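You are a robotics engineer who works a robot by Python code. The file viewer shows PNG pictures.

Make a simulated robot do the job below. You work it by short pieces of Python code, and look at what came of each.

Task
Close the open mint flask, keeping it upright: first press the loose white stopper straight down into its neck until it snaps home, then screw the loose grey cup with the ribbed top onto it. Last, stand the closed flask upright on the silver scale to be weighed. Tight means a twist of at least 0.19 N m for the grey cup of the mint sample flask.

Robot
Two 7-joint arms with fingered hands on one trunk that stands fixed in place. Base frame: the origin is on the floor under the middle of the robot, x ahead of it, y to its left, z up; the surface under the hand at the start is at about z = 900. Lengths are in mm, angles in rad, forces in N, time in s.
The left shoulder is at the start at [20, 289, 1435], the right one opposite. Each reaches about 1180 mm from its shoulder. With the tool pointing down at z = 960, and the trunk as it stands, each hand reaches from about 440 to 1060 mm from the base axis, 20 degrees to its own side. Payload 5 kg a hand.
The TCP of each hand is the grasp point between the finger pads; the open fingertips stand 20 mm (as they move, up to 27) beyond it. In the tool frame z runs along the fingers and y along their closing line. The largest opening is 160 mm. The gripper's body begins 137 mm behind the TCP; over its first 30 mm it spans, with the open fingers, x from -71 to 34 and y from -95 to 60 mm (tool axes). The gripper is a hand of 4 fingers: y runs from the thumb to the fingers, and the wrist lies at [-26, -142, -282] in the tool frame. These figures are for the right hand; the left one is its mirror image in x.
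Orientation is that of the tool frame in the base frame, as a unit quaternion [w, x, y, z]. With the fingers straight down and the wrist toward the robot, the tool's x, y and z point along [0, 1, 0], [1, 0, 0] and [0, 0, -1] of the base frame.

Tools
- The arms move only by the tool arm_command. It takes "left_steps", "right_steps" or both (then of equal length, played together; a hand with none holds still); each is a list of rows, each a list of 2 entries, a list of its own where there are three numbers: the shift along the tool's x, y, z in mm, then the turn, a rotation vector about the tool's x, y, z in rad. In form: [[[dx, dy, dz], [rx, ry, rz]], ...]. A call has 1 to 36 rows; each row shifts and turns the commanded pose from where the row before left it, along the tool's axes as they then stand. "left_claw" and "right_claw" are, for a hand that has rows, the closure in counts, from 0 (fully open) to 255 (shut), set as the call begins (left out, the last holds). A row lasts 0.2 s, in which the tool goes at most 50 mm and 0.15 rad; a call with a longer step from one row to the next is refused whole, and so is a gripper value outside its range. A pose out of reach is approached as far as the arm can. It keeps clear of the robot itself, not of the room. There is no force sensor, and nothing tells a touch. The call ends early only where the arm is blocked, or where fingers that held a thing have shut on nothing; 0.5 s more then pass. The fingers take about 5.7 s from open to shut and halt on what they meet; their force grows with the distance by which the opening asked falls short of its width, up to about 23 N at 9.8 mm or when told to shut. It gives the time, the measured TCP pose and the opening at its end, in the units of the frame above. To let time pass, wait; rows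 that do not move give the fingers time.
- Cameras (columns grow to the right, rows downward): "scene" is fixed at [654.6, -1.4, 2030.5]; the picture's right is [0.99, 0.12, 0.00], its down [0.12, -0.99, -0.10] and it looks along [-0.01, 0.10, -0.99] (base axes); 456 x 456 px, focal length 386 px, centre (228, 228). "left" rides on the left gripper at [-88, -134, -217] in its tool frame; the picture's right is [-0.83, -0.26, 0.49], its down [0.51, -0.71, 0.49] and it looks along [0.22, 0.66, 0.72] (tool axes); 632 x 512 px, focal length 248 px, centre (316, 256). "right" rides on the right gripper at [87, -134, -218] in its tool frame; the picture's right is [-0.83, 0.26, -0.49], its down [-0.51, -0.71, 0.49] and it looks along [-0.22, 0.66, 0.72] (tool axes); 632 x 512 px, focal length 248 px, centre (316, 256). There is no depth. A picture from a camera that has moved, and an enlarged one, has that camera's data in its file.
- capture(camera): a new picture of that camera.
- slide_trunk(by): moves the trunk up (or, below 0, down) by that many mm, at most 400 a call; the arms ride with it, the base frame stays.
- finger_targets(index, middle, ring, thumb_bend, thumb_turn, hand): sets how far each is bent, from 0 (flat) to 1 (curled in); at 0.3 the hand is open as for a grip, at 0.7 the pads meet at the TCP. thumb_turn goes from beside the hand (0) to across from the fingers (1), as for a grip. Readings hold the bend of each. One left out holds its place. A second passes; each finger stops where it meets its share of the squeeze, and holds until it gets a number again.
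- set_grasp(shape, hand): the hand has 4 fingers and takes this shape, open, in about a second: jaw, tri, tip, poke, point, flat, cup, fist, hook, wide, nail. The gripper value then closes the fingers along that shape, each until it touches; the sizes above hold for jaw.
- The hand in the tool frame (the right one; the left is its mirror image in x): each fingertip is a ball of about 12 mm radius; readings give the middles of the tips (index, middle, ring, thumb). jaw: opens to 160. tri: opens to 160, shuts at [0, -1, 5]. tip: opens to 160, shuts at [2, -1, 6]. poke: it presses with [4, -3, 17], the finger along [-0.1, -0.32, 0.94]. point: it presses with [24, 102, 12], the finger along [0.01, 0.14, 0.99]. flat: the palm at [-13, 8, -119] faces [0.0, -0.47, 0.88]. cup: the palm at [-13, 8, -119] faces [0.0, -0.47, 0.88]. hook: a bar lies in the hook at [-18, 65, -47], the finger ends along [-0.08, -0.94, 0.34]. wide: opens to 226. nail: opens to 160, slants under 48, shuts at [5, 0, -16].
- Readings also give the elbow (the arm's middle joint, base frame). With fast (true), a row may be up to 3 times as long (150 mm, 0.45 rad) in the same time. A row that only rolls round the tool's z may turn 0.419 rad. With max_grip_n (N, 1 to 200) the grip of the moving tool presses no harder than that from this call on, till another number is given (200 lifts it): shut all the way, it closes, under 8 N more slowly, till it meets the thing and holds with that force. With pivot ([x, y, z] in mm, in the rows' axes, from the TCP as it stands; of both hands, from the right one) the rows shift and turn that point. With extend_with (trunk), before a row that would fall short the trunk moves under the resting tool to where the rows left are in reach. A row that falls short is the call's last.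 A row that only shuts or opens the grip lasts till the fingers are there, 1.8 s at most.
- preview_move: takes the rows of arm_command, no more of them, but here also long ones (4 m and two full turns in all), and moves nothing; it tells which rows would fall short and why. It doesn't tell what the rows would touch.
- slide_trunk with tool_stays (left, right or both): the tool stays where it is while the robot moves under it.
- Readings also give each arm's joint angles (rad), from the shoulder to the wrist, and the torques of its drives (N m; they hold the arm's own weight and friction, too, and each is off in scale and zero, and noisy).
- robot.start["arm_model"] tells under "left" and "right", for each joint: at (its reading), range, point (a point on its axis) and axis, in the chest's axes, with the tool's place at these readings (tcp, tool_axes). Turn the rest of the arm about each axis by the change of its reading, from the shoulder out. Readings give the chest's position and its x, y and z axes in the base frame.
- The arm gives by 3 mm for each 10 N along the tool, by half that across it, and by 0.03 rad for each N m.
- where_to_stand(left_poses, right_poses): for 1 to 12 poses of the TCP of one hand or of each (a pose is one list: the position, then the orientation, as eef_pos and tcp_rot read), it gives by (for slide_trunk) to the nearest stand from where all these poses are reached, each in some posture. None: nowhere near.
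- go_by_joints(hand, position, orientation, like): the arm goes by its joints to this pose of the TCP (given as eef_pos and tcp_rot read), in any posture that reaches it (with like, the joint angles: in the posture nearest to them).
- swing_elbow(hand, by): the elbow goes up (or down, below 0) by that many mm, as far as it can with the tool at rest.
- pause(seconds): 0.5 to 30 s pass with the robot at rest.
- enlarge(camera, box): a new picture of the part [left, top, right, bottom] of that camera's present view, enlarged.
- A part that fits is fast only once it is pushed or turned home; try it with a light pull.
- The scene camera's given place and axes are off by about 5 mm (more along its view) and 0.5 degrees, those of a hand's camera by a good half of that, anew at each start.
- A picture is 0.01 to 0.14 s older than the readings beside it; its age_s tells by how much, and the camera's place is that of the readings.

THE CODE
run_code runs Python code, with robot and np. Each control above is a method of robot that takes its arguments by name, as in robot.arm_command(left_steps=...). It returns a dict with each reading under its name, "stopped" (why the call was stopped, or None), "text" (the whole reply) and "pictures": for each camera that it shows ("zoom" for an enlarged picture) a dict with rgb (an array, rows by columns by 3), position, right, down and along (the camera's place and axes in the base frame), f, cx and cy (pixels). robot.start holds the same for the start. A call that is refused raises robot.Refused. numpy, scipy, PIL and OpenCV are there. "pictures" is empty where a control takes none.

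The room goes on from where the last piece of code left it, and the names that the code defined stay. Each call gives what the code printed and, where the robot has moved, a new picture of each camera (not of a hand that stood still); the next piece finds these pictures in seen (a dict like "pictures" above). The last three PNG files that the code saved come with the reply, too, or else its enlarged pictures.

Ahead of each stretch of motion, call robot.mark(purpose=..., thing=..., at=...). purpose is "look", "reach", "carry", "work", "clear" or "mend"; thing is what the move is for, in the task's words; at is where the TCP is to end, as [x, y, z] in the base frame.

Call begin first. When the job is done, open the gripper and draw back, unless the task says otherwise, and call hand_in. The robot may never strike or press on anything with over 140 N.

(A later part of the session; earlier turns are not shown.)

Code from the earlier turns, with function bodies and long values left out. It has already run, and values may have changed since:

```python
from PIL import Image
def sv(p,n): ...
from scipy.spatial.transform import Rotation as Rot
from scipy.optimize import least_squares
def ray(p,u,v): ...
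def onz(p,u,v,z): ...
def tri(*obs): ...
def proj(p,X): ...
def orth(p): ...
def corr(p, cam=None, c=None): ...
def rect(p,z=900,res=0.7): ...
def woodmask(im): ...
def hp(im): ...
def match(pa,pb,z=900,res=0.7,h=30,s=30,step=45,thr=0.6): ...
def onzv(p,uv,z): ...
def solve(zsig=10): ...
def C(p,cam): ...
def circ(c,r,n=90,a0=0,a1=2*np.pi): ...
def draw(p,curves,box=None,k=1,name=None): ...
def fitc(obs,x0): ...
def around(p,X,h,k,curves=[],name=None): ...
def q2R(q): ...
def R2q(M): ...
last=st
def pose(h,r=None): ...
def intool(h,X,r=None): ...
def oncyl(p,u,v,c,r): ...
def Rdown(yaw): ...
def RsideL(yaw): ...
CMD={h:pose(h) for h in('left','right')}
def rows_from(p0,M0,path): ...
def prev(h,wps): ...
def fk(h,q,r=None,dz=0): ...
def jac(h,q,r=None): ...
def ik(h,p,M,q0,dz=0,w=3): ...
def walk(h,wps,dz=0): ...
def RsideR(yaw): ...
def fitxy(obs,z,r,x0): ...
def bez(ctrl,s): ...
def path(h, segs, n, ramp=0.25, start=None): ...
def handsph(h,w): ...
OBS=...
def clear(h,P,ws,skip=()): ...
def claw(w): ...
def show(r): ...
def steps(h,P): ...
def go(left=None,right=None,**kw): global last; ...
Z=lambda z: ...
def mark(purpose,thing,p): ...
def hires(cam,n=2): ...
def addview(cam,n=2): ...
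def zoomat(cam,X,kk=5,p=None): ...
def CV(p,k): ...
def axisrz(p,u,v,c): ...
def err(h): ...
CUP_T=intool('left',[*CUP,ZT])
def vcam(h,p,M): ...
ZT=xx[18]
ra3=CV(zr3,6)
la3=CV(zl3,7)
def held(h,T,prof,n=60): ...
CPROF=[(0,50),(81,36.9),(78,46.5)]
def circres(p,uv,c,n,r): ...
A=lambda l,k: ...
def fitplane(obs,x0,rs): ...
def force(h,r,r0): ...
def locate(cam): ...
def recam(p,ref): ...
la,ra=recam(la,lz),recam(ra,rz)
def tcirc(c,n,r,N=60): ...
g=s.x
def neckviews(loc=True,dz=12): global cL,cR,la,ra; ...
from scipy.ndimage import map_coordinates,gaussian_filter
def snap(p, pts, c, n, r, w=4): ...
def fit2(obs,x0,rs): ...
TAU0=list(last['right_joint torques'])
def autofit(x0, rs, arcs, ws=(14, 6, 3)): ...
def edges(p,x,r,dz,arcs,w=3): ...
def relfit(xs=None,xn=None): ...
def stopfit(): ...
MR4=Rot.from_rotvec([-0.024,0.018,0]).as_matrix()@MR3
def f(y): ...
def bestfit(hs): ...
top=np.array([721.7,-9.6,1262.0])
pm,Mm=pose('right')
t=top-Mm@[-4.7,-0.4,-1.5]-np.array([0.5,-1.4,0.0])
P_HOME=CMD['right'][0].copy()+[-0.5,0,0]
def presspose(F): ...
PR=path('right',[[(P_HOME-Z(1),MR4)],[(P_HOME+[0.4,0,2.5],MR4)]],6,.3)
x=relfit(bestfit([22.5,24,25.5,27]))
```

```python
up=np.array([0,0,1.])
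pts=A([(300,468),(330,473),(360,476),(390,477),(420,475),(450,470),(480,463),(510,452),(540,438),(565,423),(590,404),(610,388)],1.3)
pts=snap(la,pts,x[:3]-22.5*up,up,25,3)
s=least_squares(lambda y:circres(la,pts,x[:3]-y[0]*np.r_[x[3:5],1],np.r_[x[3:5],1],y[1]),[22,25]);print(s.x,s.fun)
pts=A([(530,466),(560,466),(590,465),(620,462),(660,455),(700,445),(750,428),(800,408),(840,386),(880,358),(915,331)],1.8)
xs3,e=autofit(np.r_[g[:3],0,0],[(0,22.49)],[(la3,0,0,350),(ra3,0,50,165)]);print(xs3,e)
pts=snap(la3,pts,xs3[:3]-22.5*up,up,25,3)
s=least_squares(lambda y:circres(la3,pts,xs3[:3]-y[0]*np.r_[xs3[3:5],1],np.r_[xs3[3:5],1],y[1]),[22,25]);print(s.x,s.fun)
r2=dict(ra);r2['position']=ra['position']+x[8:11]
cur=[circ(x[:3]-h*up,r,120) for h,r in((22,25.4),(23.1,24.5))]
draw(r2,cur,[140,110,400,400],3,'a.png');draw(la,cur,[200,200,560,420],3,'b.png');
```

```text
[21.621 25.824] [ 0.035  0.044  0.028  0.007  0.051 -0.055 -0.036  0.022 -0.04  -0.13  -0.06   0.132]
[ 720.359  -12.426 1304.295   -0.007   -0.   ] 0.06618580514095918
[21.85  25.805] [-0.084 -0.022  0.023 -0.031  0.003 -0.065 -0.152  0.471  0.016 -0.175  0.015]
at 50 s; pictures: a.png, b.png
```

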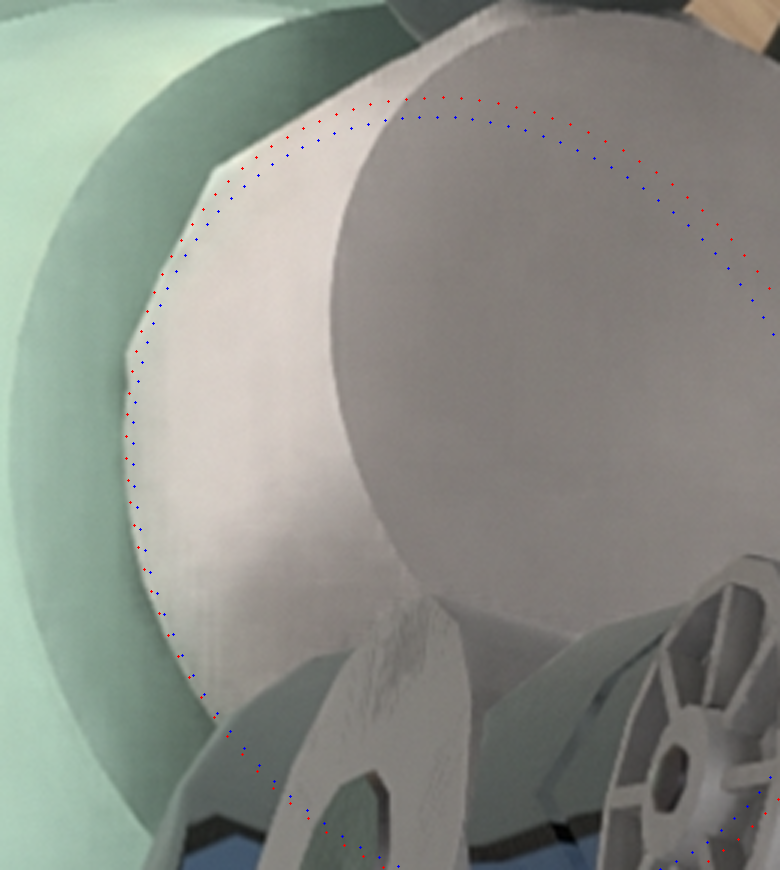

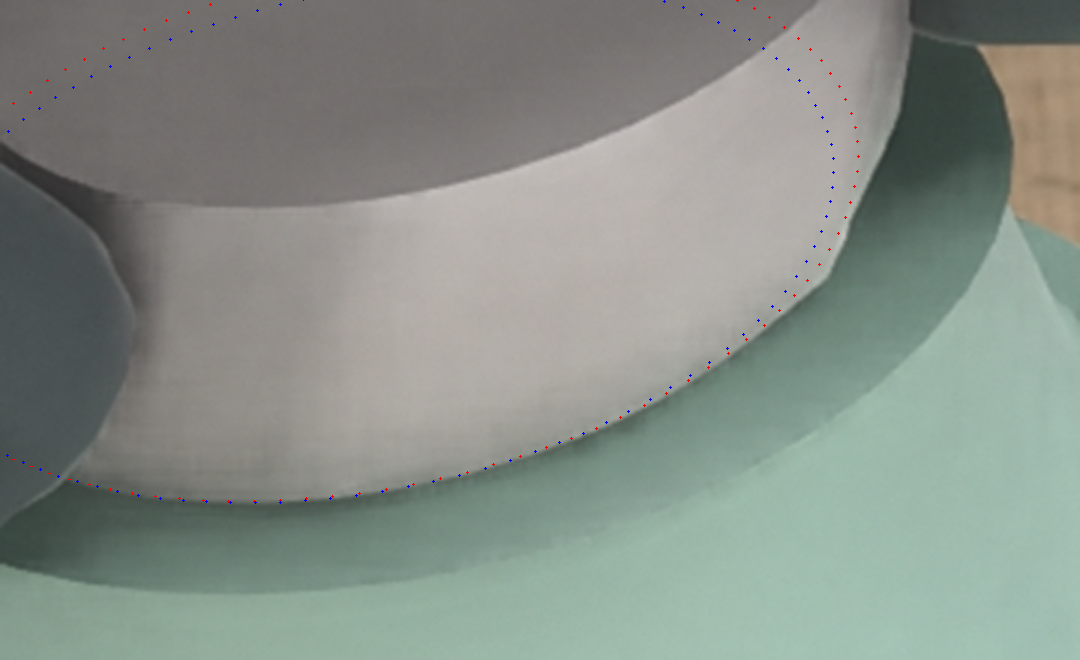

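```python
PR=path('right',[[(P_HOME,MR4)],[presspose(57)]],7,.3);PR+=[PR[-1]]*2
mark('work','press the white stopper fully home',PR[-1][0])
go(right=PR);print('force',force('right',last,TAU0))
neckviews(dz=6);x=relfit(bestfit([21,22.5,24]))
```

```text
t 52.2 stopped None
left [ 888.9  156.3 1216.5] err [-1.1  0.3  1.5] [-2. -1.  2.] w 82.5 tips [[-9.6, 53.9, 7.2], [19.2, 55.4, 6.8], [47.9, 47.1, 0.0], [-1.4, -56.3, 4.7]] 
   q [2.03, 0.288, 0.646, 0.984, -0.276, -0.738, -0.787] tau [66.86, 1.9, 20.12, -12.77, 1.03, 2.78, -0.49]
right [ 721.8   -3.7 1258.6] err [ 8.6  0.8 29.8] [  6. -33.  -1.] w 38.8 tips [[9.3, 28.1, 6.1], [-20.5, 27.8, 5.0], [-47.9, 22.9, -0.3], [0.0, -36.6, 3.4]] 
   q [2.552, -0.12, 0.368, 1.672, -0.347, -0.283, 0.297] tau [7.45, 3.43, -0.11, -0.5, -0.35, -2.64, -0.53]
chest [8.2, 1.5, 1434.3]
force [  5.698   2.375 -50.444]
right 184 [-0.039  0.136  1.127] [1.106 0.238 0.071]
left 162 [-0.259  0.368  0.217] [-0.876 -1.007 -1.008]
top-neck [ 0.329  1.06  23.13 ] tilt [0.006 0.005] seal offset [0.06  0.806] neck [ 722.005   -8.92  1237.716] camshift [ 0.481  0.155 -0.149] res 0.031
at 52 s; pictures: scene, right, a.png, b.png
```

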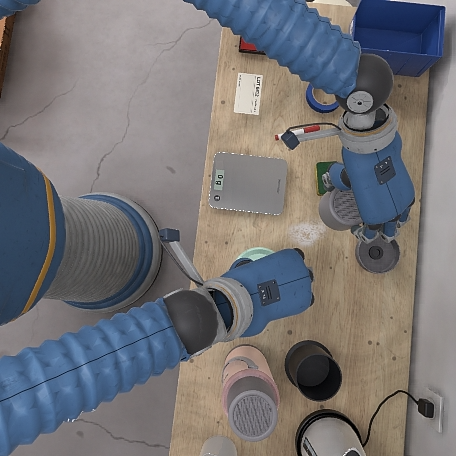

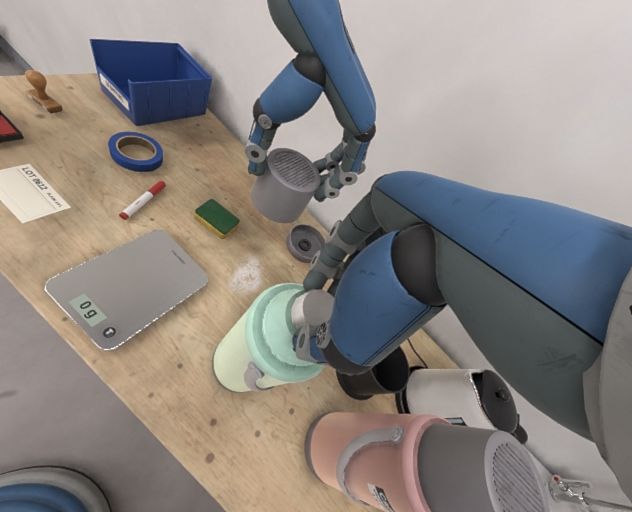

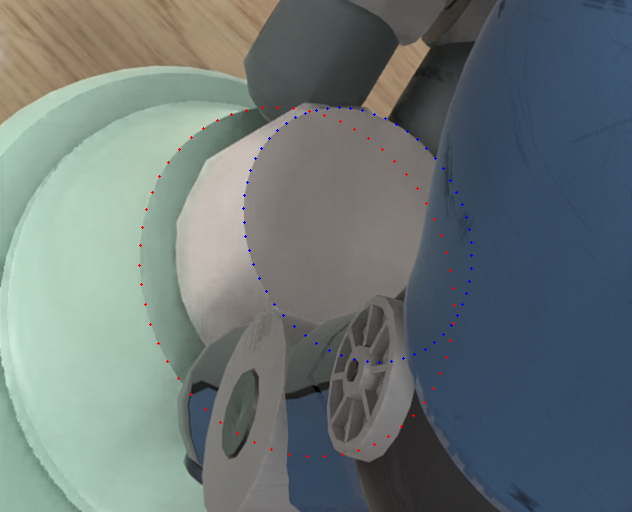

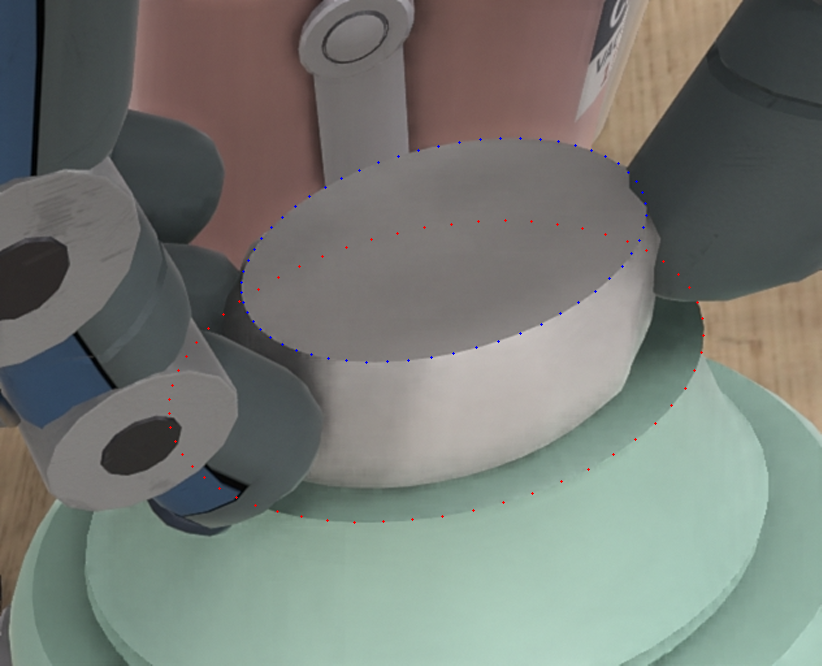

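```python
PR=path('right',[[(P_HOME-Z(1),MR4)],[(P_HOME+[0.4,0,2.5],MR4)]],6,.3)
mark('work','ease off and check the white stopper with a light pull',PR[-1][0])
go(right=PR);print('force',force('right',last,TAU0))
neckviews(dz=6);x=relfit(bestfit([22.5,24,25.5,27]))
FX,FY,NZ=721.8,-9.4,1237.7
OBS.update({'mint':(FX,FY,62,1198),'neck':(FX,FY,42,1238),'stopper':(FX,FY,26,1261)})
Mr=RsideR(45);gF=np.array([FX,FY,1137])-5*Mr[:,2]
def slerp(Ma,Mb,s): return Ma@Rot.from_rotvec(s*Rot.from_matrix(Ma.T@Mb).as_rotvec()).as_matrix()
p0=CMD['right'][0]
segs=[[(p0+Z(110),MR4),(np.array([570,-50,1350]),slerp(MR4,Mr,.45)),(gF-250*Mr[:,2]+[-10,15,10],Mr),(gF-150*Mr[:,2],Mr),(gF-70*Mr[:,2],Mr)],[(gF,Mr)]]
PR=[CMD['right']]*3+path('right',segs,30,.2)
ws=np.minimum(160,35+5.6*np.arange(1,34))
print(steps('right',PR))
for i in range(0,33,2): print(i,PR[i][0].round(),{k_:v[0] for k_,v in clear('right',[PR[i]],ws[i]).items()})
print(robot.preview_move(right_steps=rows_from(*CMD['right'],PR))['text'])
walk('right',PR[8::6])
```

```text
t 54.0 stopped None
left [ 888.7  156.9 1217. ] err [-1.3  0.9  2. ] [-2. -1.  2.] w 82.6 tips [[-9.6, 53.9, 7.2], [19.2, 55.4, 6.8], [47.9, 47.1, 0.0], [-1.1, -58.1, 5.3]] 
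   q [2.047, 0.295, 0.642, 1.012, -0.278, -0.726, -0.78] tau [66.82, 3.09, 20.62, -13.28, 0.95, 2.78, -0.47]
right [ 719.5   -4.1 1261.8] err [-0.3 -0.5 -1.2] [ 1. -1. -1.] w 35.1 tips [[11.4, 28.3, 6.8], [-20.0, 29.6, 6.7], [-47.9, 22.9, -0.3], [0.6, -34.2, 4.3]] 
   q [2.588, -0.127, 0.361, 1.716, -0.342, -0.244, 0.304] tau [47.26, 16.5, 3.24, -23.87, -0.15, 4.31, 0.21]
chest [13.8, 3.2, 1433.4]
force [-0.137 -0.738  7.8  ]
right 185 [0.662 0.007 0.461] [-0.078 -0.047 -1.246]
left 161 [-0.299  1.238 -0.147] [ 0.506 -0.372 -1.572]
top-neck [ 0.395  0.674 22.85 ] tilt [ 0.015 -0.008] seal offset [-0.288  1.055] neck [ 721.599   -9.03  1240.287] camshift [ 0.514  0.111 -0.332] res 0.026
(np.float64(32.2), np.float64(0.097))
0 [ 720.   -4. 1263.] {'mint': 39, 'neck': -1, 'pink': 163, 'pinkcup': 170, 'black': 271, 'stopper': -7}
2 [ 720.   -4. 1263.] {'mint': 39, 'neck': -1, 'pink': 165, 'pinkcup': 172, 'black': 270, 'stopper': -2}
4 [ 719.   -4. 1275.] {'mint': 50, 'neck': 11, 'pink': 171, 'pinkcup': 174, 'black': 278, 'stopper': 5}
6 [ 710.   -7. 1301.] {'mint': 76, 'neck': 37, 'pink': 178, 'pinkcup': 170, 'black': 299, 'stopper': 18}
8 [ 688.  -18. 1318.] {'mint': 91, 'neck': 51, 'pink': 174, 'pinkcup': 156, 'black': 312, 'stopper': 32}
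10 [ 663.  -32. 1318.] {'mint': 89, 'neck': 50, 'pink': 158, 'pinkcup': 134, 'black': 311, 'stopper': 35}
12 [ 642.  -47. 1308.] {'mint': 78, 'neck': 46, 'pink': 138, 'pinkcup': 108, 'black': 302, 'stopper': 33}
14 [ 623.  -62. 1293.] {'mint': 66, 'neck': 46, 'pink': 115, 'pinkcup': 84, 'black': 289, 'stopper': 39}
16 [ 608.  -76. 1273.] {'mint': 61, 'neck': 51, 'pink': 89, 'pinkcup': 71, 'black': 272, 'stopper': 47}
18 [ 597.  -90. 1250.] {'mint': 63, 'neck': 58, 'pink': 65, 'pinkcup': 69, 'black': 252, 'stopper': 67}
20 [ 590. -103. 1224.] {'mint': 71, 'neck': 76, 'pink': 50, 'pinkcup': 64, 'black': 230, 'stopper': 92}
22 [ 589. -112. 1195.] {'mint': 78, 'neck': 97, 'pink': 42, 'pinkcup': 56, 'black': 206, 'stopper': 113}
24 [ 602. -113. 1163.] {'mint': 85, 'neck': 105, 'pink': 36, 'pinkcup': 50, 'black': 179, 'stopper': 121}
26 [ 643.  -86. 1139.] {'mint': 58, 'neck': 78, 'pink': 42, 'pinkcup': 56, 'black': 144, 'stopper': 94}
28 [ 685.  -46. 1137.] {'mint': 25, 'neck': 45, 'pink': 59, 'pinkcup': 73, 'black': 134, 'stopper': 61}
30 [ 710.  -21. 1137.] {'mint': 10, 'neck': 30, 'pink': 70, 'pinkcup': 84, 'black': 136, 'stopper': 46}
32 [ 718.  -13. 1137.] {'mint': 6, 'neck': 26, 'pink': 73, 'pinkcup': 87, 'black': 138, 'stopper': 42}
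every row is in reach
right fingertips at the last pose, as now bent (base frame): [[745.0, -30.0, 1149.0], [746.0, -31.0, 1118.0], [736.0, -31.0, 1090.0], [699.0, 13.0, 1138.0]]
[ 688.  -18. 1318.] [ 2.7  -0.01  0.36  1.87 -0.29 -0.13  0.36] 0.0 elb [ 246. -270. 1824.] w6 [ 549. -127. 1581.] w7 [ 582. -111. 1540.]
[ 623.  -62. 1293.] [ 2.69  0.22  0.28  2.35 -0.18  0.6   0.47] 0.0 elb [ 249. -377. 1813.] w6 [ 418. -232. 1464.] w7 [ 461. -210. 1437.]
[ 590. -103. 1224.] [ 2.16  0.46  0.3   2.49 -0.38  1.43  0.59] 4.9 elb [ 381. -476. 1632.] w6 [ 328. -265. 1279.] w7 [ 378. -247. 1269.]
[ 643.  -86. 1139.] [ 1.62  0.38  0.55  2.17 -0.42  1.81  0.83] 0.0 elb [ 447. -438. 1426.] w6 [ 343. -186. 1113.] w7 [ 397. -178. 1113.]
[ 718.  -13. 1137.] [ 1.6   0.26  0.68  1.95 -0.29  1.67  0.82] 0.0 elb [ 463. -384. 1420.] w6 [ 418. -112. 1111.] w7 [ 473. -104. 1111.]
at 56 s; pictures: scene, right, a.png, b.png
```

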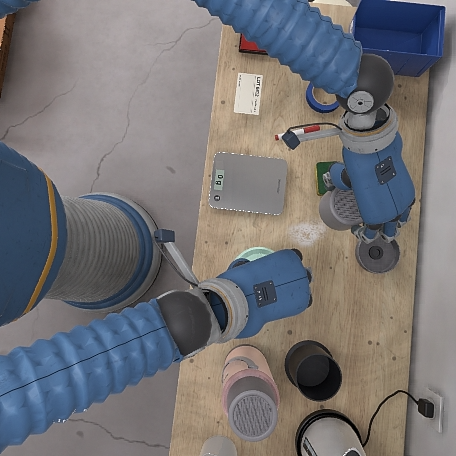

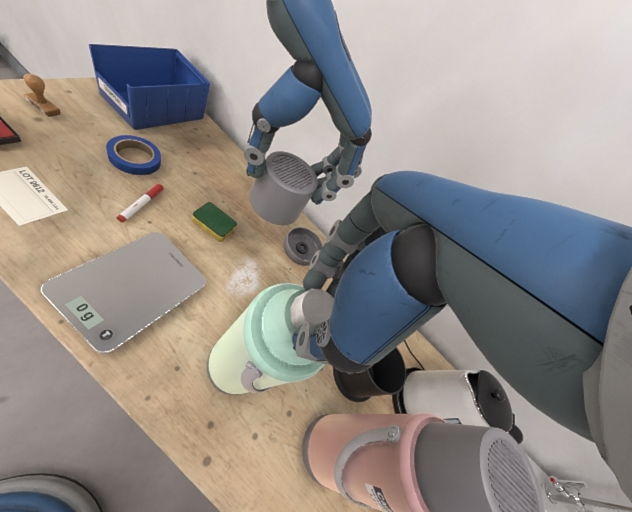

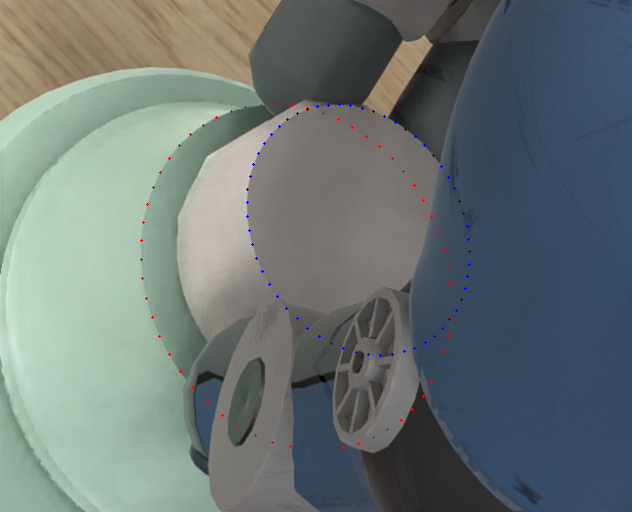

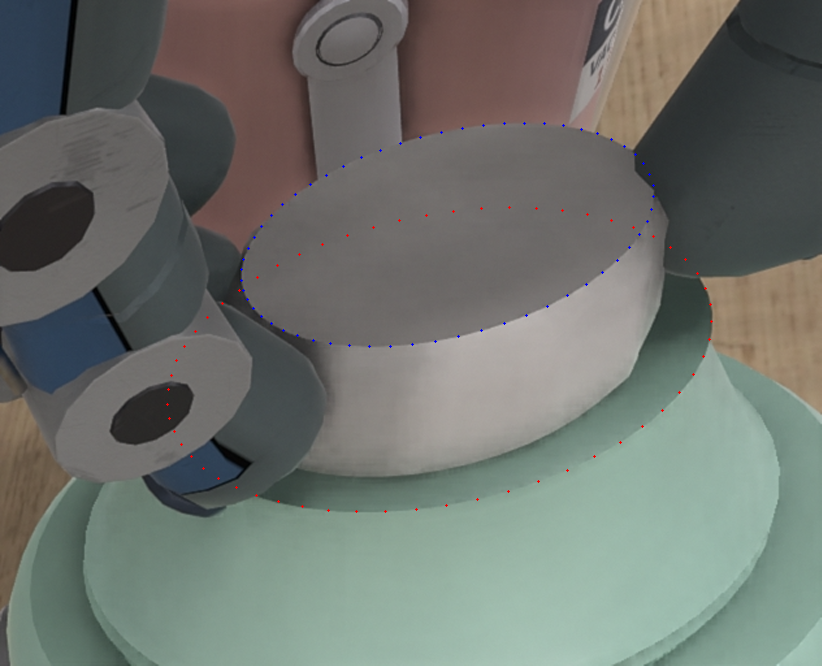

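```python
MR5=Rot.from_rotvec([-0.006,-0.011,0]).as_matrix()@MR4
p0=P_HOME+[0.3,0,-1.5]
mark('clear','let go of the white stopper',p0)
go(right=path('right',[[(p0,MR5)]],3,.3))
segs=[[(p0+Z(105),MR5),(np.array([600,-45,1335]),slerp(MR5,Mr,.45)),(gF-205*Mr[:,2]+[-5,8,20],Mr),(gF-135*Mr[:,2],Mr),(gF-75*Mr[:,2],Mr)]]
PR=[CMD['right']]*3+path('right',segs,23,.2)
ws=np.minimum(160,30+5.6*np.arange(1,27))
print(steps('right',PR),clear('right',PR[6:],ws[6:]))
r=robot.preview_move(right_steps=rows_from(*CMD['right'],PR));print(r['text'])
if 'every row is in reach' in r['text'] and min(v[0] for v in clear('right',PR[7:],ws[7:]).values())>15:
    mark('reach','body of the mint flask, to hold it',PR[-1][0])
    go(right=PR,right_claw=0)
```

```text
t 57.1 stopped None
left [ 889.5  156.3 1217.2] err [-0.5  0.3  2.2] [-2. -1.  2.] w 82.6 tips [[-11.0, 52.4, 6.9], [19.2, 55.4, 6.8], [47.9, 47.1, 0.0], [-1.4, -58.1, 4.8]] 
   q [2.044, 0.293, 0.642, 1.007, -0.278, -0.728, -0.78] tau [67.25, 2.22, 20.25, -12.93, 1.04, 2.85, -0.43]
right [ 720.    -3.5 1260.2] err [0.3 0.1 1.2] [-1. -1.  1.] w 36.8 tips [[11.4, 28.3, 6.8], [-20.1, 29.4, 5.7], [-47.9, 22.9, -0.3], [-0.6, -34.9, 3.8]] 
   q [2.59, -0.14, 0.354, 1.719, -0.342, -0.23, 0.307] tau [43.5, 14.68, 0.57, -20.66, -0.53, 3.46, 0.05]
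chest [12.8, 2.1, 1434.3]
(np.float64(22.0), np.float64(0.114)) {'mint': (39, 19, 0), 'neck': (33, 7, 11), 'pink': (40, 15, 23), 'pinkcup': (54, 15, 23), 'black': (136, 19, 22), 'stopper': (20, 0, 11)}
every row is in reach
right fingertips at the last pose, as now bent (base frame): [[692.0, -83.0, 1148.0], [691.0, -84.0, 1117.0], [683.0, -84.0, 1089.0], [645.0, -40.0, 1137.0]]
t 65.5 stopped None
left [ 889.6  155.8 1217.3] err [-0.4 -0.2  2.3] [-2. -1.  2.] w 82.7 tips [[-10.1, 52.1, 6.8], [19.2, 55.4, 6.8], [47.9, 47.1, 0.0], [-1.4, -58.1, 4.8]] 
   q [2.04, 0.298, 0.654, 1.007, -0.293, -0.73, -0.773] tau [67.38, 2.43, 20.5, -12.78, 1.05, 2.86, -0.45]
right [ 666.4  -68.1 1138.5] err [ 1.2 -2.1  1.5] [0. 0. 1.] w 159.7 tips [[10.9, 91.1, 4.9], [-18.8, 91.5, 6.6], [-47.5, 92.3, 1.5], [0.0, -93.8, 3.0]] 
   q [1.613, 0.361, 0.602, 2.126, -0.394, 1.78, 0.815] tau [39.78, 1.92, 14.34, 0.67, -3.97, 4.27, -0.49]
chest [12.7, 1.5, 1434.1]
at 65 s; pictures: scene, right
```

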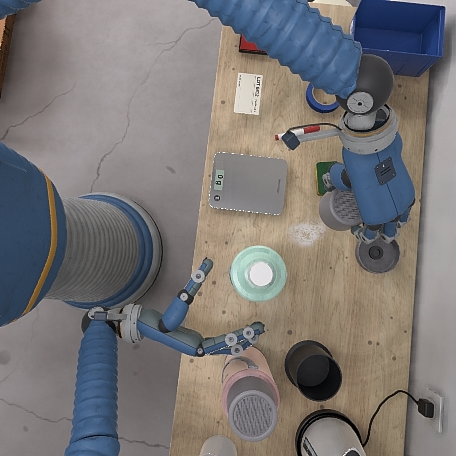

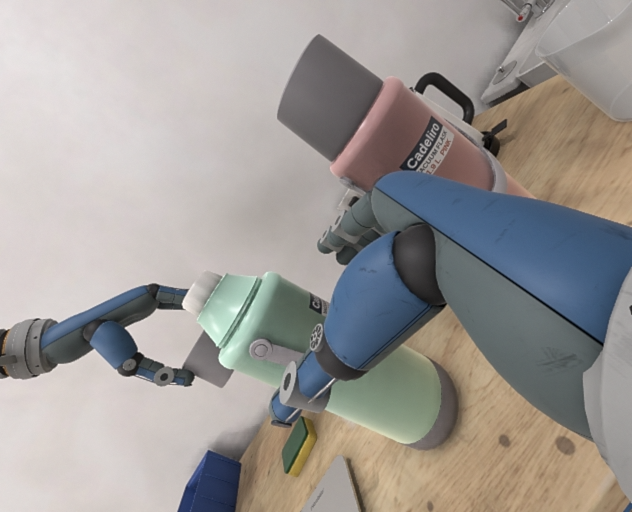

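```python
cR,_=locate('right');cL,_=locate('left')
sz=C(zoomat('scene',[FX,FY,NZ],6),'scene');la=corr(zoomat('left',[FX,FY,NZ+6],3.5),c=cL);ra=corr(zoomat('right',[FX,FY,NZ-10],5),c=cR);rp=corr(zoomat('right',[733,-269,1235],3.5),c=cR)
cur=[circ([FX,FY,NZ],32.43,60),circ([FX,FY,NZ+23.1],22.49,60),circ([FX,FY,1185],61.4,60)]
a=draw(sz,cur);b=draw(la,cur);im=np.zeros((512,456+632,3),np.uint8);im[:456,:456]=a;im[:,456:]=b;Image.fromarray(im).save('a.png')
draw(ra,[],k=1.4,name='b.png');draw(rp,[],k=1.2,name='c.png');
```

```text
right 52 [0.378 0.966 0.194] [ 2.823 -0.025  0.544]
left 160 [ 0.261 -0.44  -1.141] [-0.051  1.438 -1.258]
at 65 s; pictures: a.png, b.png, c.png
```

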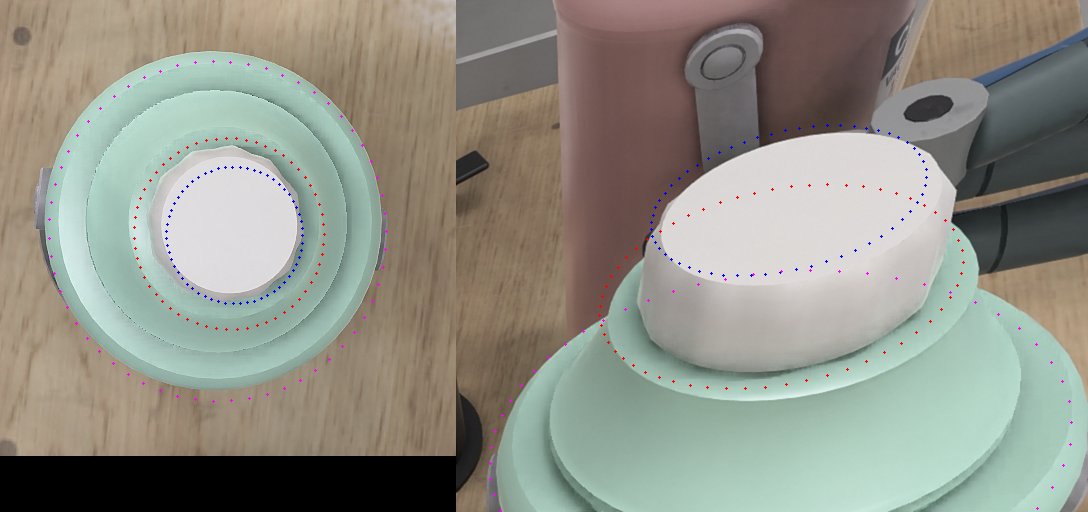

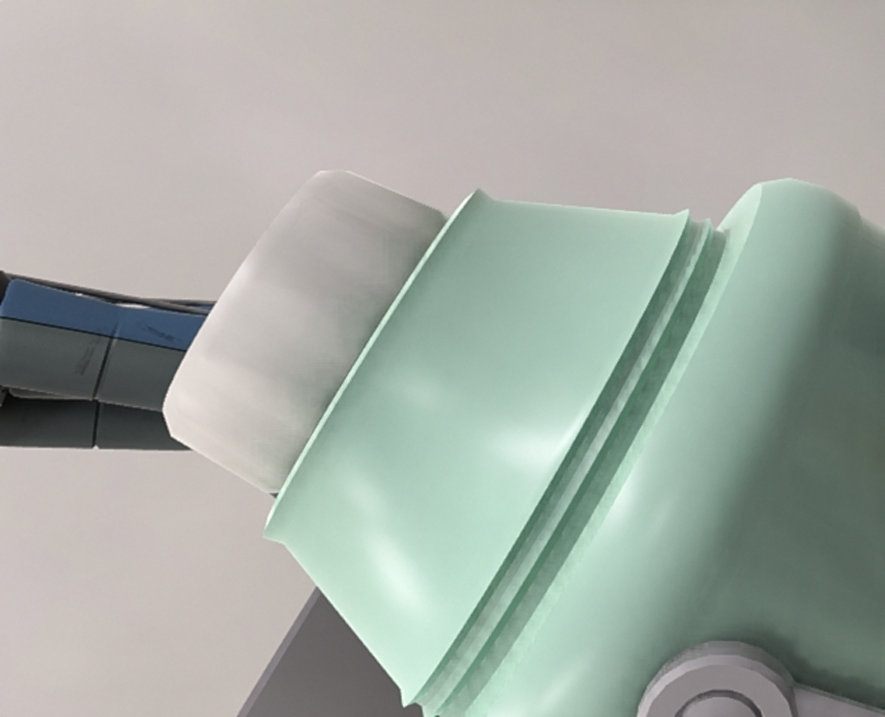

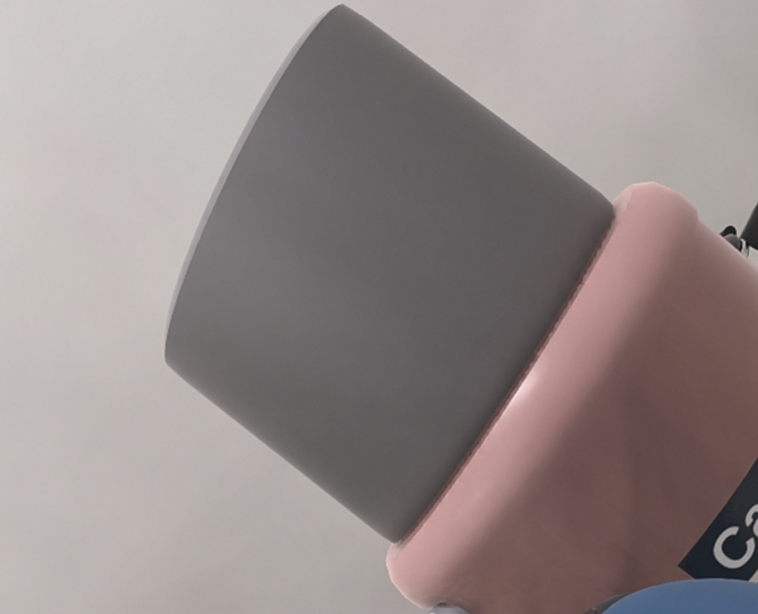

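```python
xt,e=autofit([720,-6.2,NZ+23.1,0,0],[(0,22.49)],[(la,0,0,350),(sz,0,0,350)],ws=(4,3));print(xt,e)
xn,e=autofit([720,-6.2,NZ,0,0],[(0,32.43)],[(la,0,0,200),(sz,0,0,350)],ws=(4,3));print(xn,e)
FX,FY=xn[:2]
OBS.update({'mint':(FX,FY,62,1198),'neck':(FX,FY,42,1238),'stopper':(FX,FY,26,1261)})
for uv in [(478,188),(264,537),(688,209),(402,703),(708,219),(760,183)]: print(uv,axisrz(ra,uv[0]/1.4,uv[1]/1.4,np.array([FX,FY])))
gF=np.array([FX,FY,1137])-Mr@[0,-1,5]-np.array([0.8,-1.8,0])
PR=path('right',[[(gF,Mr)]],6,.35)
print(clear('right',PR,160))
Y0_=55
def cuppose(yaw,zb,c=None):
    M=Rdown(yaw);c=np.array([FX,FY]) if c is None else c
    return (np.r_[c,zb]-M@CUP_T,M)
pl=CMD['left'][0];hv=cuppose(Y0_,1224)
PL=path('left',[[(pl+[-20,-20,150],Rdown(-25)),(hv[0]+[40,40,95],Rdown(35)),(hv[0]+Z(85),Rdown(Y0_)),(hv[0]+Z(40),hv[1])],[hv]],24,.2)
print(steps('left',PL),[(round(np.hypot(*((p+M@CUP_T)[:2]-[FX,FY]))),round((p+M@CUP_T)[2])) for p,M in PL[6:]])
mark('reach','body of the mint flask, to hold it',gF)
go(right=PR);print(intool('right',[FX,FY,1137]))
print(robot.preview_move(left_steps=rows_from(*CMD['left'],PL+[cuppose(a,1200) for a in (55,25,-5,-35,-65,-95,-125,-135)]))['text'])
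```

```text
[ 719.675   -6.147 1260.771    0.002    0.005] 0.07908424935625824
[ 719.595   -5.864 1237.318    0.005   -0.002] 0.07104224314025132
(478, 188) (32.5, 1237.8)
(264, 537) (32.2, 1237.6)
(688, 209) (46.3, 1205.2)
(402, 703) (45.7, 1205.7)
(708, 219) (46.4, 1201.3)
(760, 183) (56.4, 1196.7)
{'mint': (5, 5, 2), 'neck': (25, 5, 2), 'pink': (53, 0, 4), 'pinkcup': (67, 0, 4), 'black': (135, 1, 22), 'stopper': (41, 5, 2)}
(np.float64(23.7), np.float64(0.107)) [(202, 1233), (189, 1246), (176, 1257), (162, 1266), (148, 1275), (133, 1282), (118, 1288), (103, 1293), (87, 1297), (71, 1299), (55, 1300), (38, 1299), (21, 1294), (6, 1283), (0, 1260), (0, 1240), (0, 1228), (0, 1224)]
t 67.2 stopped None
left [ 889.5  156.3 1217.5] err [-0.5  0.3  2.5] [-2. -1.  2.] w 82.7 tips [[-10.1, 52.1, 6.8], [19.2, 55.4, 6.8], [47.9, 47.1, 0.0], [-1.4, -58.1, 4.8]] 
   q [2.042, 0.3, 0.654, 1.009, -0.293, -0.728, -0.773] tau [65.76, 2.69, 20.74, -13.27, 1.03, 2.61, -0.47]
right [ 715.7   -9.4 1138.7] err [-0.3 -1.1  1.7] [0. 0. 1.] w 159.7 tips [[10.9, 91.1, 4.9], [-18.8, 91.5, 6.6], [-47.5, 92.3, 1.5], [0.0, -93.8, 3.0]] 
   q [1.599, 0.267, 0.696, 1.976, -0.297, 1.688, 0.798] tau [43.97, 1.59, 17.29, -1.26, -3.79, 3.96, -0.59]
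chest [13.0, 2.0, 1434.1]
[-1.7    0.261  5.254]
every row is in reach
left fingertips at the last pose, as now bent (base frame): [[669.0, -28.0, 1267.0], [687.0, -50.0, 1267.0], [713.0, -65.0, 1274.0], [753.0, 44.0, 1269.0]]
at 67 s; pictures: scene, right
```

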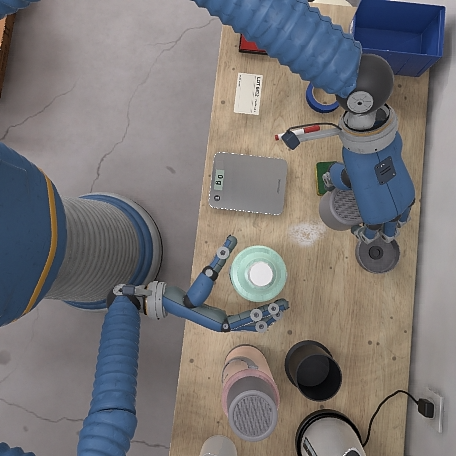

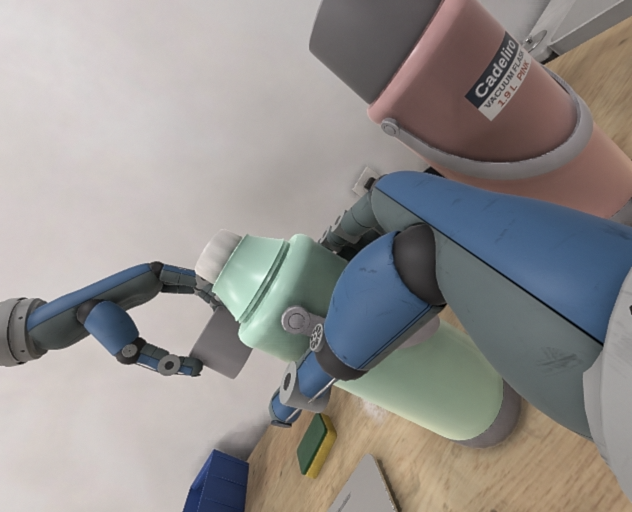

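```python
TAUR=list(last['right_joint torques'])
mark('work','hold the mint flask',gF)
go(right=[CMD['right']],right_claw=255,max_grip_n=200);print(force('right',last,TAUR))
cR,_=locate('right');cL,_=locate('left')
sz=C(zoomat('scene',[FX,FY,NZ],6),'scene');la=corr(zoomat('left',[FX,FY,NZ+6],3.5),c=cL)
best=min((autofit([FX+d,FY-d,NZ+23.1,0,0],[(0,22.49)],[(la,0,0,350),(sz,0,0,350)],ws=(5,3)) for d in (-6,-4.5,-3,-1.5,0,1.5,3,4.5,6)),key=lambda t:t[1]);print(best)
xt=best[0]
cur=[circ([FX,FY,NZ+23.1],22.49,60),tcirc(xt[:3],np.r_[xt[3:5],1],22.49)]
draw(C(zoomat('scene',[FX-10,FY-20,NZ],3.5),'scene'),cur,k=1.6,name='a.png')
draw(corr(hires('left'),c=cL),cur+[circ([FX,FY,ZT],57)],[760,0,1264,720],1.2,'b.png');
```

```text
t 69.8 stopped None
left [ 889.5  156.6 1217.2] err [-0.5  0.6  2.2] [-2. -1.  2.] w 82.7 tips [[-10.1, 52.1, 6.8], [19.2, 55.4, 6.8], [47.9, 47.1, 0.0], [-1.4, -58.1, 4.8]] 
   q [2.04, 0.3, 0.654, 1.007, -0.293, -0.73, -0.773] tau [66.07, 1.74, 21.07, -12.68, 1.0, 2.77, -0.5]
right [ 715.7   -9.1 1138.9] err [-0.3 -0.8  1.9] [0. 0. 1.] w 120.4 tips [[9.8, 74.2, 9.1], [-20.3, 71.6, 6.3], [-48.2, 71.7, 0.2], [1.3, -65.7, 5.2]] 
   q [1.599, 0.265, 0.695, 1.977, -0.297, 1.689, 0.796] tau [42.43, 3.26, 16.47, -2.73, -3.48, 4.09, -0.49]
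chest [12.6, 2.1, 1434.9]
[ 2.55  -1.164 -2.365]
right 65 [-0.299  1.136  1.378] [ 0.582  0.407 -1.081]
left 160 [-0.136  0.095  0.228] [-1.939 -1.664  0.216]
(array([ 722.561,   -9.779, 1261.315,    0.009,   -0.004]), np.float64(0.051198127535045046))
at 70 s; pictures: scene, right, a.png, b.png
```

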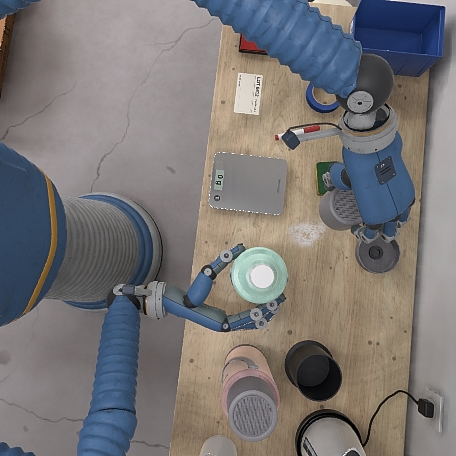

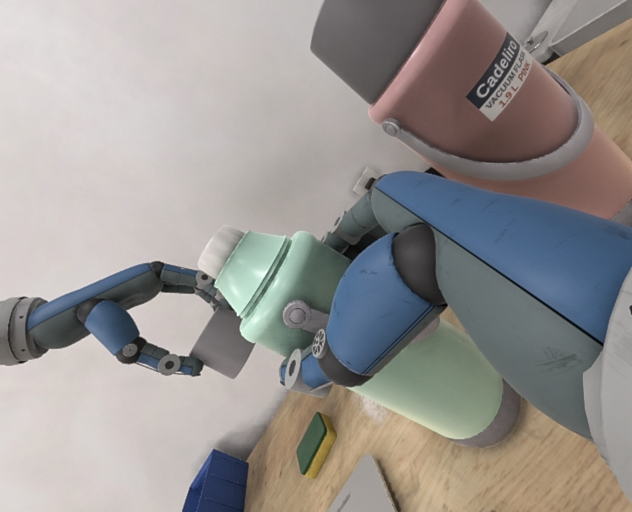

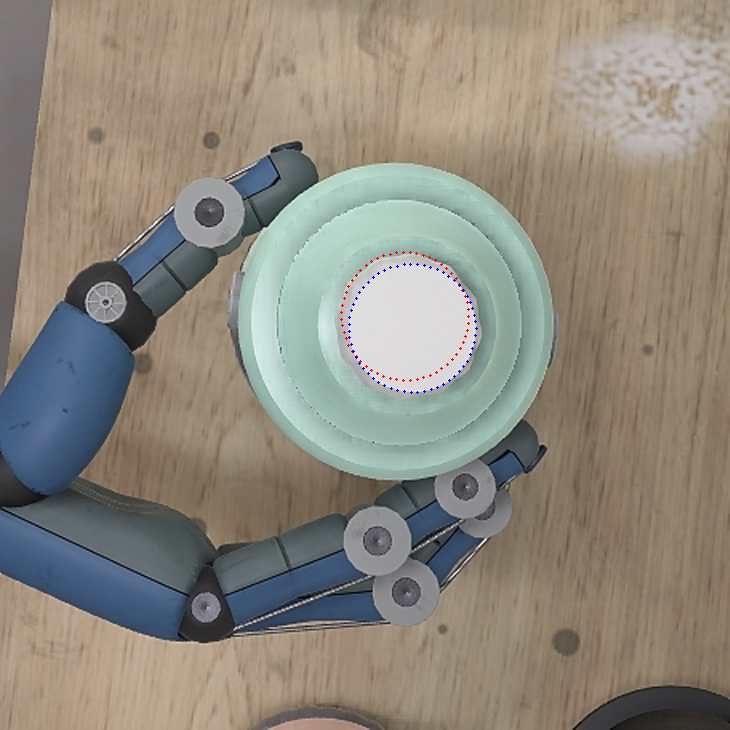

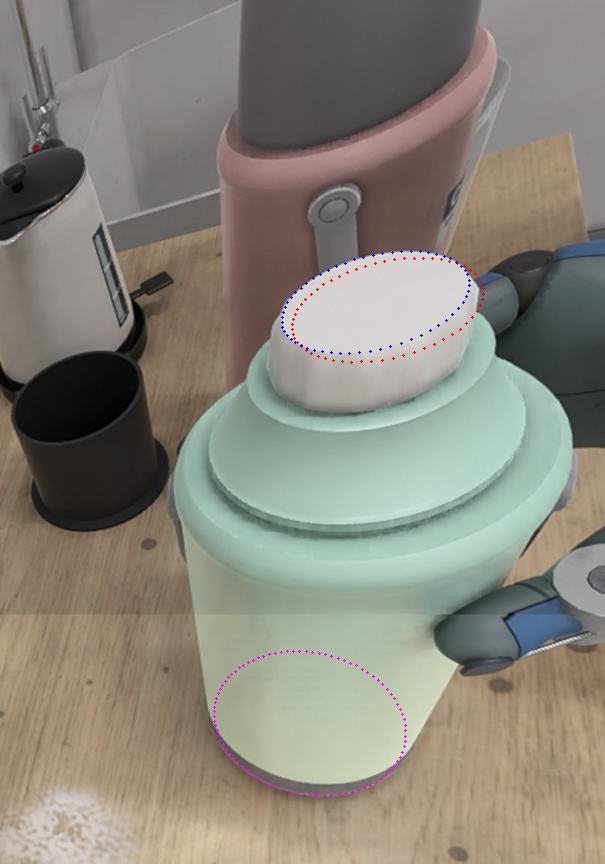

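```python
PR=path('right',[[(CMD['right'][0]+[-2.7,3.0,0],Mr)]],4,.3);PR+=[PR[-1]]*(len(PL)-4)
mark('carry','grey cup onto the mint flask',PL[-1][0])
r=go(left=PL,right=PR);print(force('right',last,TAUR));print(r['left_elbow'],r['right_elbow'],r.get("left joints allow a turn about the tool's z of"))
def cupviews(loc=True):
    global ra,la,cR,cL
    if loc: cR,_=locate('right');cL,_=locate('left')
    ra=corr(zoomat('right',[FX,FY,1235],3),c=cR);la=corr(zoomat('left',[FX,FY,1225],3.5),c=cL)
    cur=[circ([FX,FY,1205.4],46.1,60),circ([FX,FY,1196.8],56,60)]+held('left',CUP_T,CPROF)
    draw(ra,cur,k=1.6,name='a.png');draw(la,cur,k=1.5,name='b.png')
cupviews()
print(pose('left')[0]+pose('left')[1]@CUP_T,FX,FY)
```

```text
t 75.8 stopped None
left [ 724.9  -14.1 1297.8] err [-1.1 -0.7  1. ] [-2.  1. -0.] w 82.7 tips [[-10.1, 52.1, 6.8], [19.2, 55.4, 6.8], [47.9, 47.1, 0.0], [-1.3, -56.7, 5.0]] 
   q [2.468, -0.353, 0.52, 1.29, -0.78, -1.223, 1.899] tau [49.96, 28.07, 0.67, -14.89, -2.75, -0.57, -0.47]
right [ 714.9   -6.5 1137.7] err [ 1.6 -1.2  0.7] [ 1. -3.  1.] w 117.8 tips [[10.2, 73.5, 9.6], [-19.3, 70.9, 6.1], [-47.8, 70.8, 0.0], [0.3, -65.9, 5.6]] 
   q [1.593, 0.258, 0.696, 1.969, -0.297, 1.691, 0.792] tau [40.42, 2.61, 15.33, -1.57, -3.08, 3.26, -0.44]
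chest [11.7, -2.3, 1433.8]
[ 0.856 -0.875 -4.737]
[299.7, 118.8, 1741.5] [458.8, -379.6, 1420.2] [3.142, -0.698]
right 64 [-0.96   0.519  1.422] [ 2.635  0.789 -1.599]
left 209 [ 0.575 -0.188 -1.759] [ 0.904 -0.745 -0.195]
[ 718.443   -6.709 1225.035] 719.5947766644325 -5.86371423761705
at 76 s; pictures: scene, left, a.png, b.png
```

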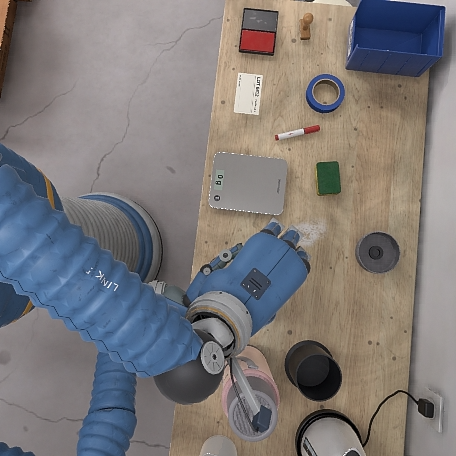

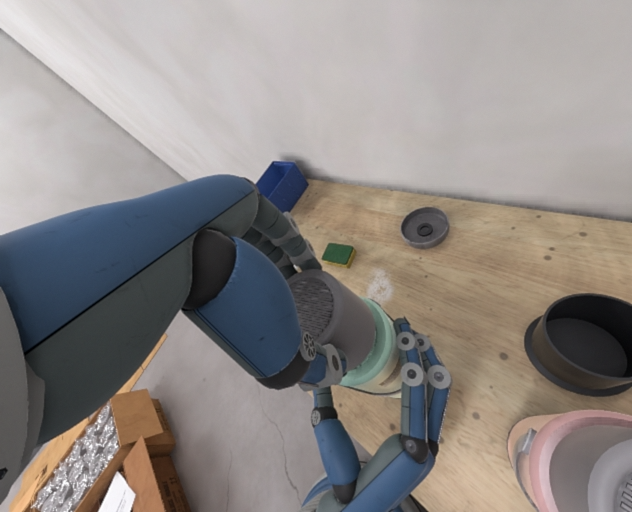

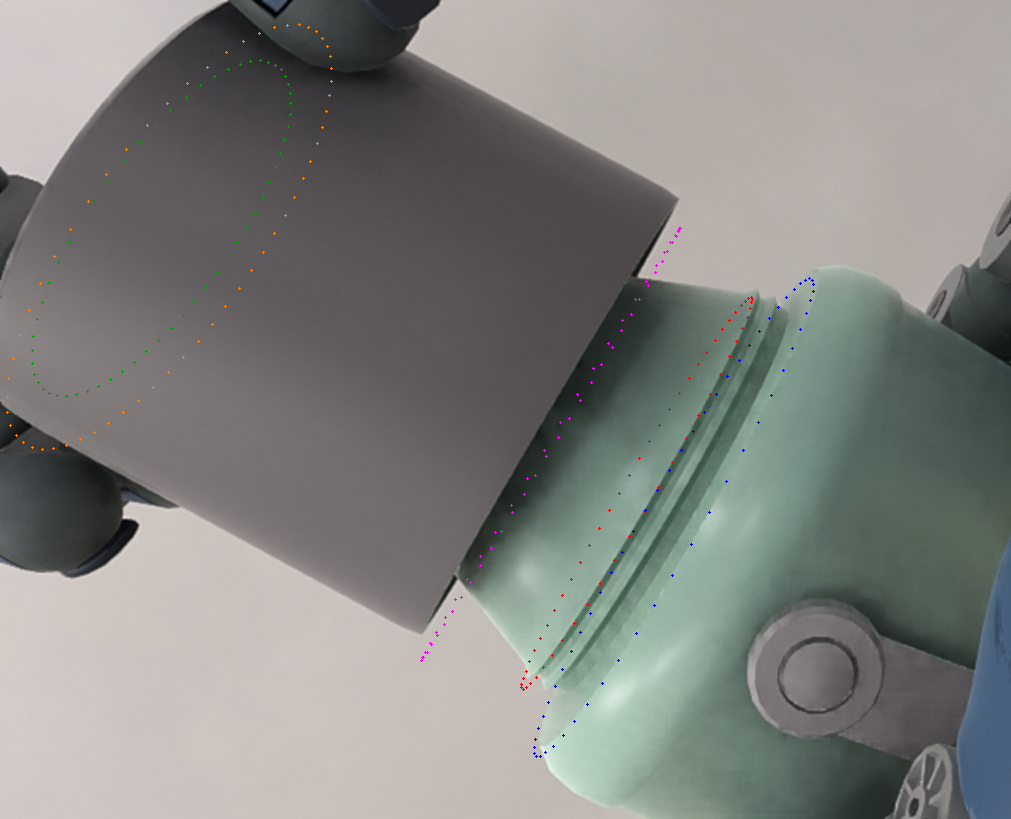

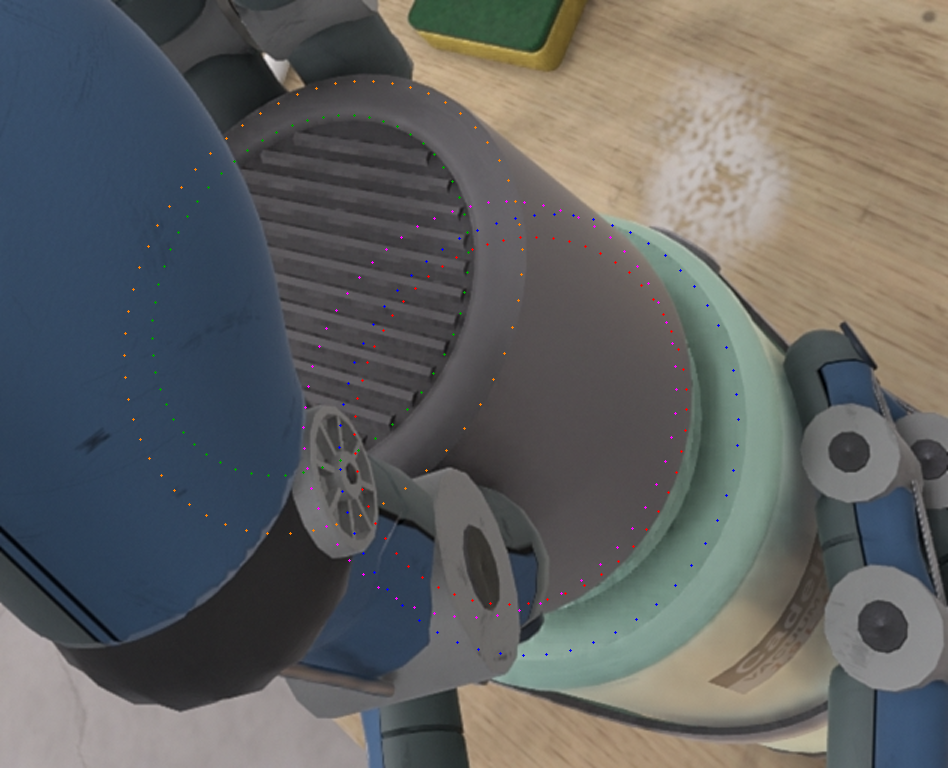

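```python
def pixres(p,uv,c,n,r):
    cv=proj(p,tcirc(c,n,r,361));uv=np.atleast_2d(uv);a=cv[:-1];d=cv[1:]-a
    t=np.clip(((uv[:,None]-a)*d).sum(-1)/((d*d).sum(-1)+1e-12),0,1);D=np.linalg.norm(uv[:,None]-a-t[...,None]*d,axis=-1)
    return D.min(1)*np.dot(c-p['position'],p['along'])/p['f']
def rz(p,uv,c,n):
    out=[]
    for u,v in np.atleast_2d(uv):
        o,d=ray(p,u,v);w=o-c;dp=d-n*(d@n);wp=w-n*(w@n);t=-(wp@dp)/(dp@dp);out.append((np.linalg.norm(wp+t*dp),(w+t*d)@n))
    return np.array(out)
def nearz(p,uv,c,n,r):
    out=[]
    for u,v in np.atleast_2d(uv):
        o,d=ray(p,u,v);w=o-c;dp=d-n*(d@n);wp=w-n*(w@n);t=-(wp@dp)/(dp@dp);m=np.linalg.norm(wp+t*dp);t-=np.sqrt(max(r*r-m*m,0))/np.linalg.norm(dp);out.append((w+t*d)@n)
    return np.array(out)
def nv(t): n=np.r_[t,1];return n/np.linalg.norm(n)
def snapl(p,pts,w=3):
    pts=np.array(pts,float);G=gaussian_filter(p['rgb'].astype(float),(1,1,0));T=np.gradient(pts,axis=0);out=[]
    for q,t in zip(pts,T):
        t=t/np.linalg.norm(t);nn=np.array([-t[1],t[0]]);s=np.arange(-w-1,w+1.01,.25);pr=0
        for o in(-3,-1.5,0,1.5,3):
            P=q+o*t+np.outer(s,nn)-.5;pr=pr+np.stack([map_coordinates(G[...,ch],[P[:,1],P[:,0]],order=1,mode='nearest') for ch in range(3)],1)
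        d=np.linalg.norm(pr[8:]-pr[:-8],axis=1);out.append(q+s[4:-4][d.argmax()]*nn)
    return np.array(out)
silR=np.r_[snapl(ra,A([(430,63),(500,101),(600,155),(660,188)],1.6)),snapl(ra,A([(200,511),(250,538),(330,582),(400,621)],1.6))]
silL=snapl(la,A([(510,145),(550,176),(590,206)],1.5))
botL=snapl(la,A([(630,240),(668,295),(690,360),(692,420),(675,490),(640,548),(590,593)],1.5))
botR=snapl(ra,A([(600,329),(545,422),(480,534)],1.6));corR=A([(678,199),(423,633)],1.6)
def fc(y):
    c,n=y[:3],nv(y[3:5]);a=np.r_[rz(ra,silR,c,n),rz(la,silL,c,n)]
    return np.r_[a[:,0]-(y[5]-y[6]*a[:,1]),circres(la,botL,c,n,y[5]),nearz(ra,botR,c,n,y[5]),rz(ra,corR,c,n)[:,1]]
s=least_squares(fc,[720,-10,1228,0,0,50,.04],x_scale=[1,1,1,.02,.02,1,.02]);yc=s.x;print('cup',yc,np.abs(s.fun).max())
thC=A([(757,290),(526,679)],1.6);shC=A([(815,269),(540,748)],1.6)
shL=snapl(la,A([(660,238),(715,300),(744,390),(738,480),(690,570),(620,628),(540,655)],1.5));thL=snapl(la,A([(700,400),(693,470),(660,540),(610,588)],1.5),1.5)
def ff(y):
    c,n=y[:3],nv((y[:2]-[FX,FY])/305)
    return np.r_[(rz(ra,thC,c,n)-[y[3],0]).ravel(),(rz(ra,shC,c,n)-[y[4],-8.6]).ravel(),circres(la,shL,c-8.6*n,n,y[4]),circres(la,thL,c,n,y[3])]
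s=least_squares(ff,[720,-8,1205,46,56]);yf=s.x;print('flask',yf,np.abs(s.fun).max())
print(intool('left',yc[:3]),CUP_T,nv(yc[3:5])@pose('left')[1])
```

```text
cup [ 719.544  -11.265 1228.197   -0.013    0.011   50.453    0.04 ] 0.6447736290617598
flask [ 721.246   -7.535 1205.546   47.521   56.155] 2.094427753306114
[ 6.056 -0.62  69.601] [ 9.573  2.486 72.755] [ 0.016 -0.    -1.   ]
at 76 s; pictures: none, as the robot has not moved
```

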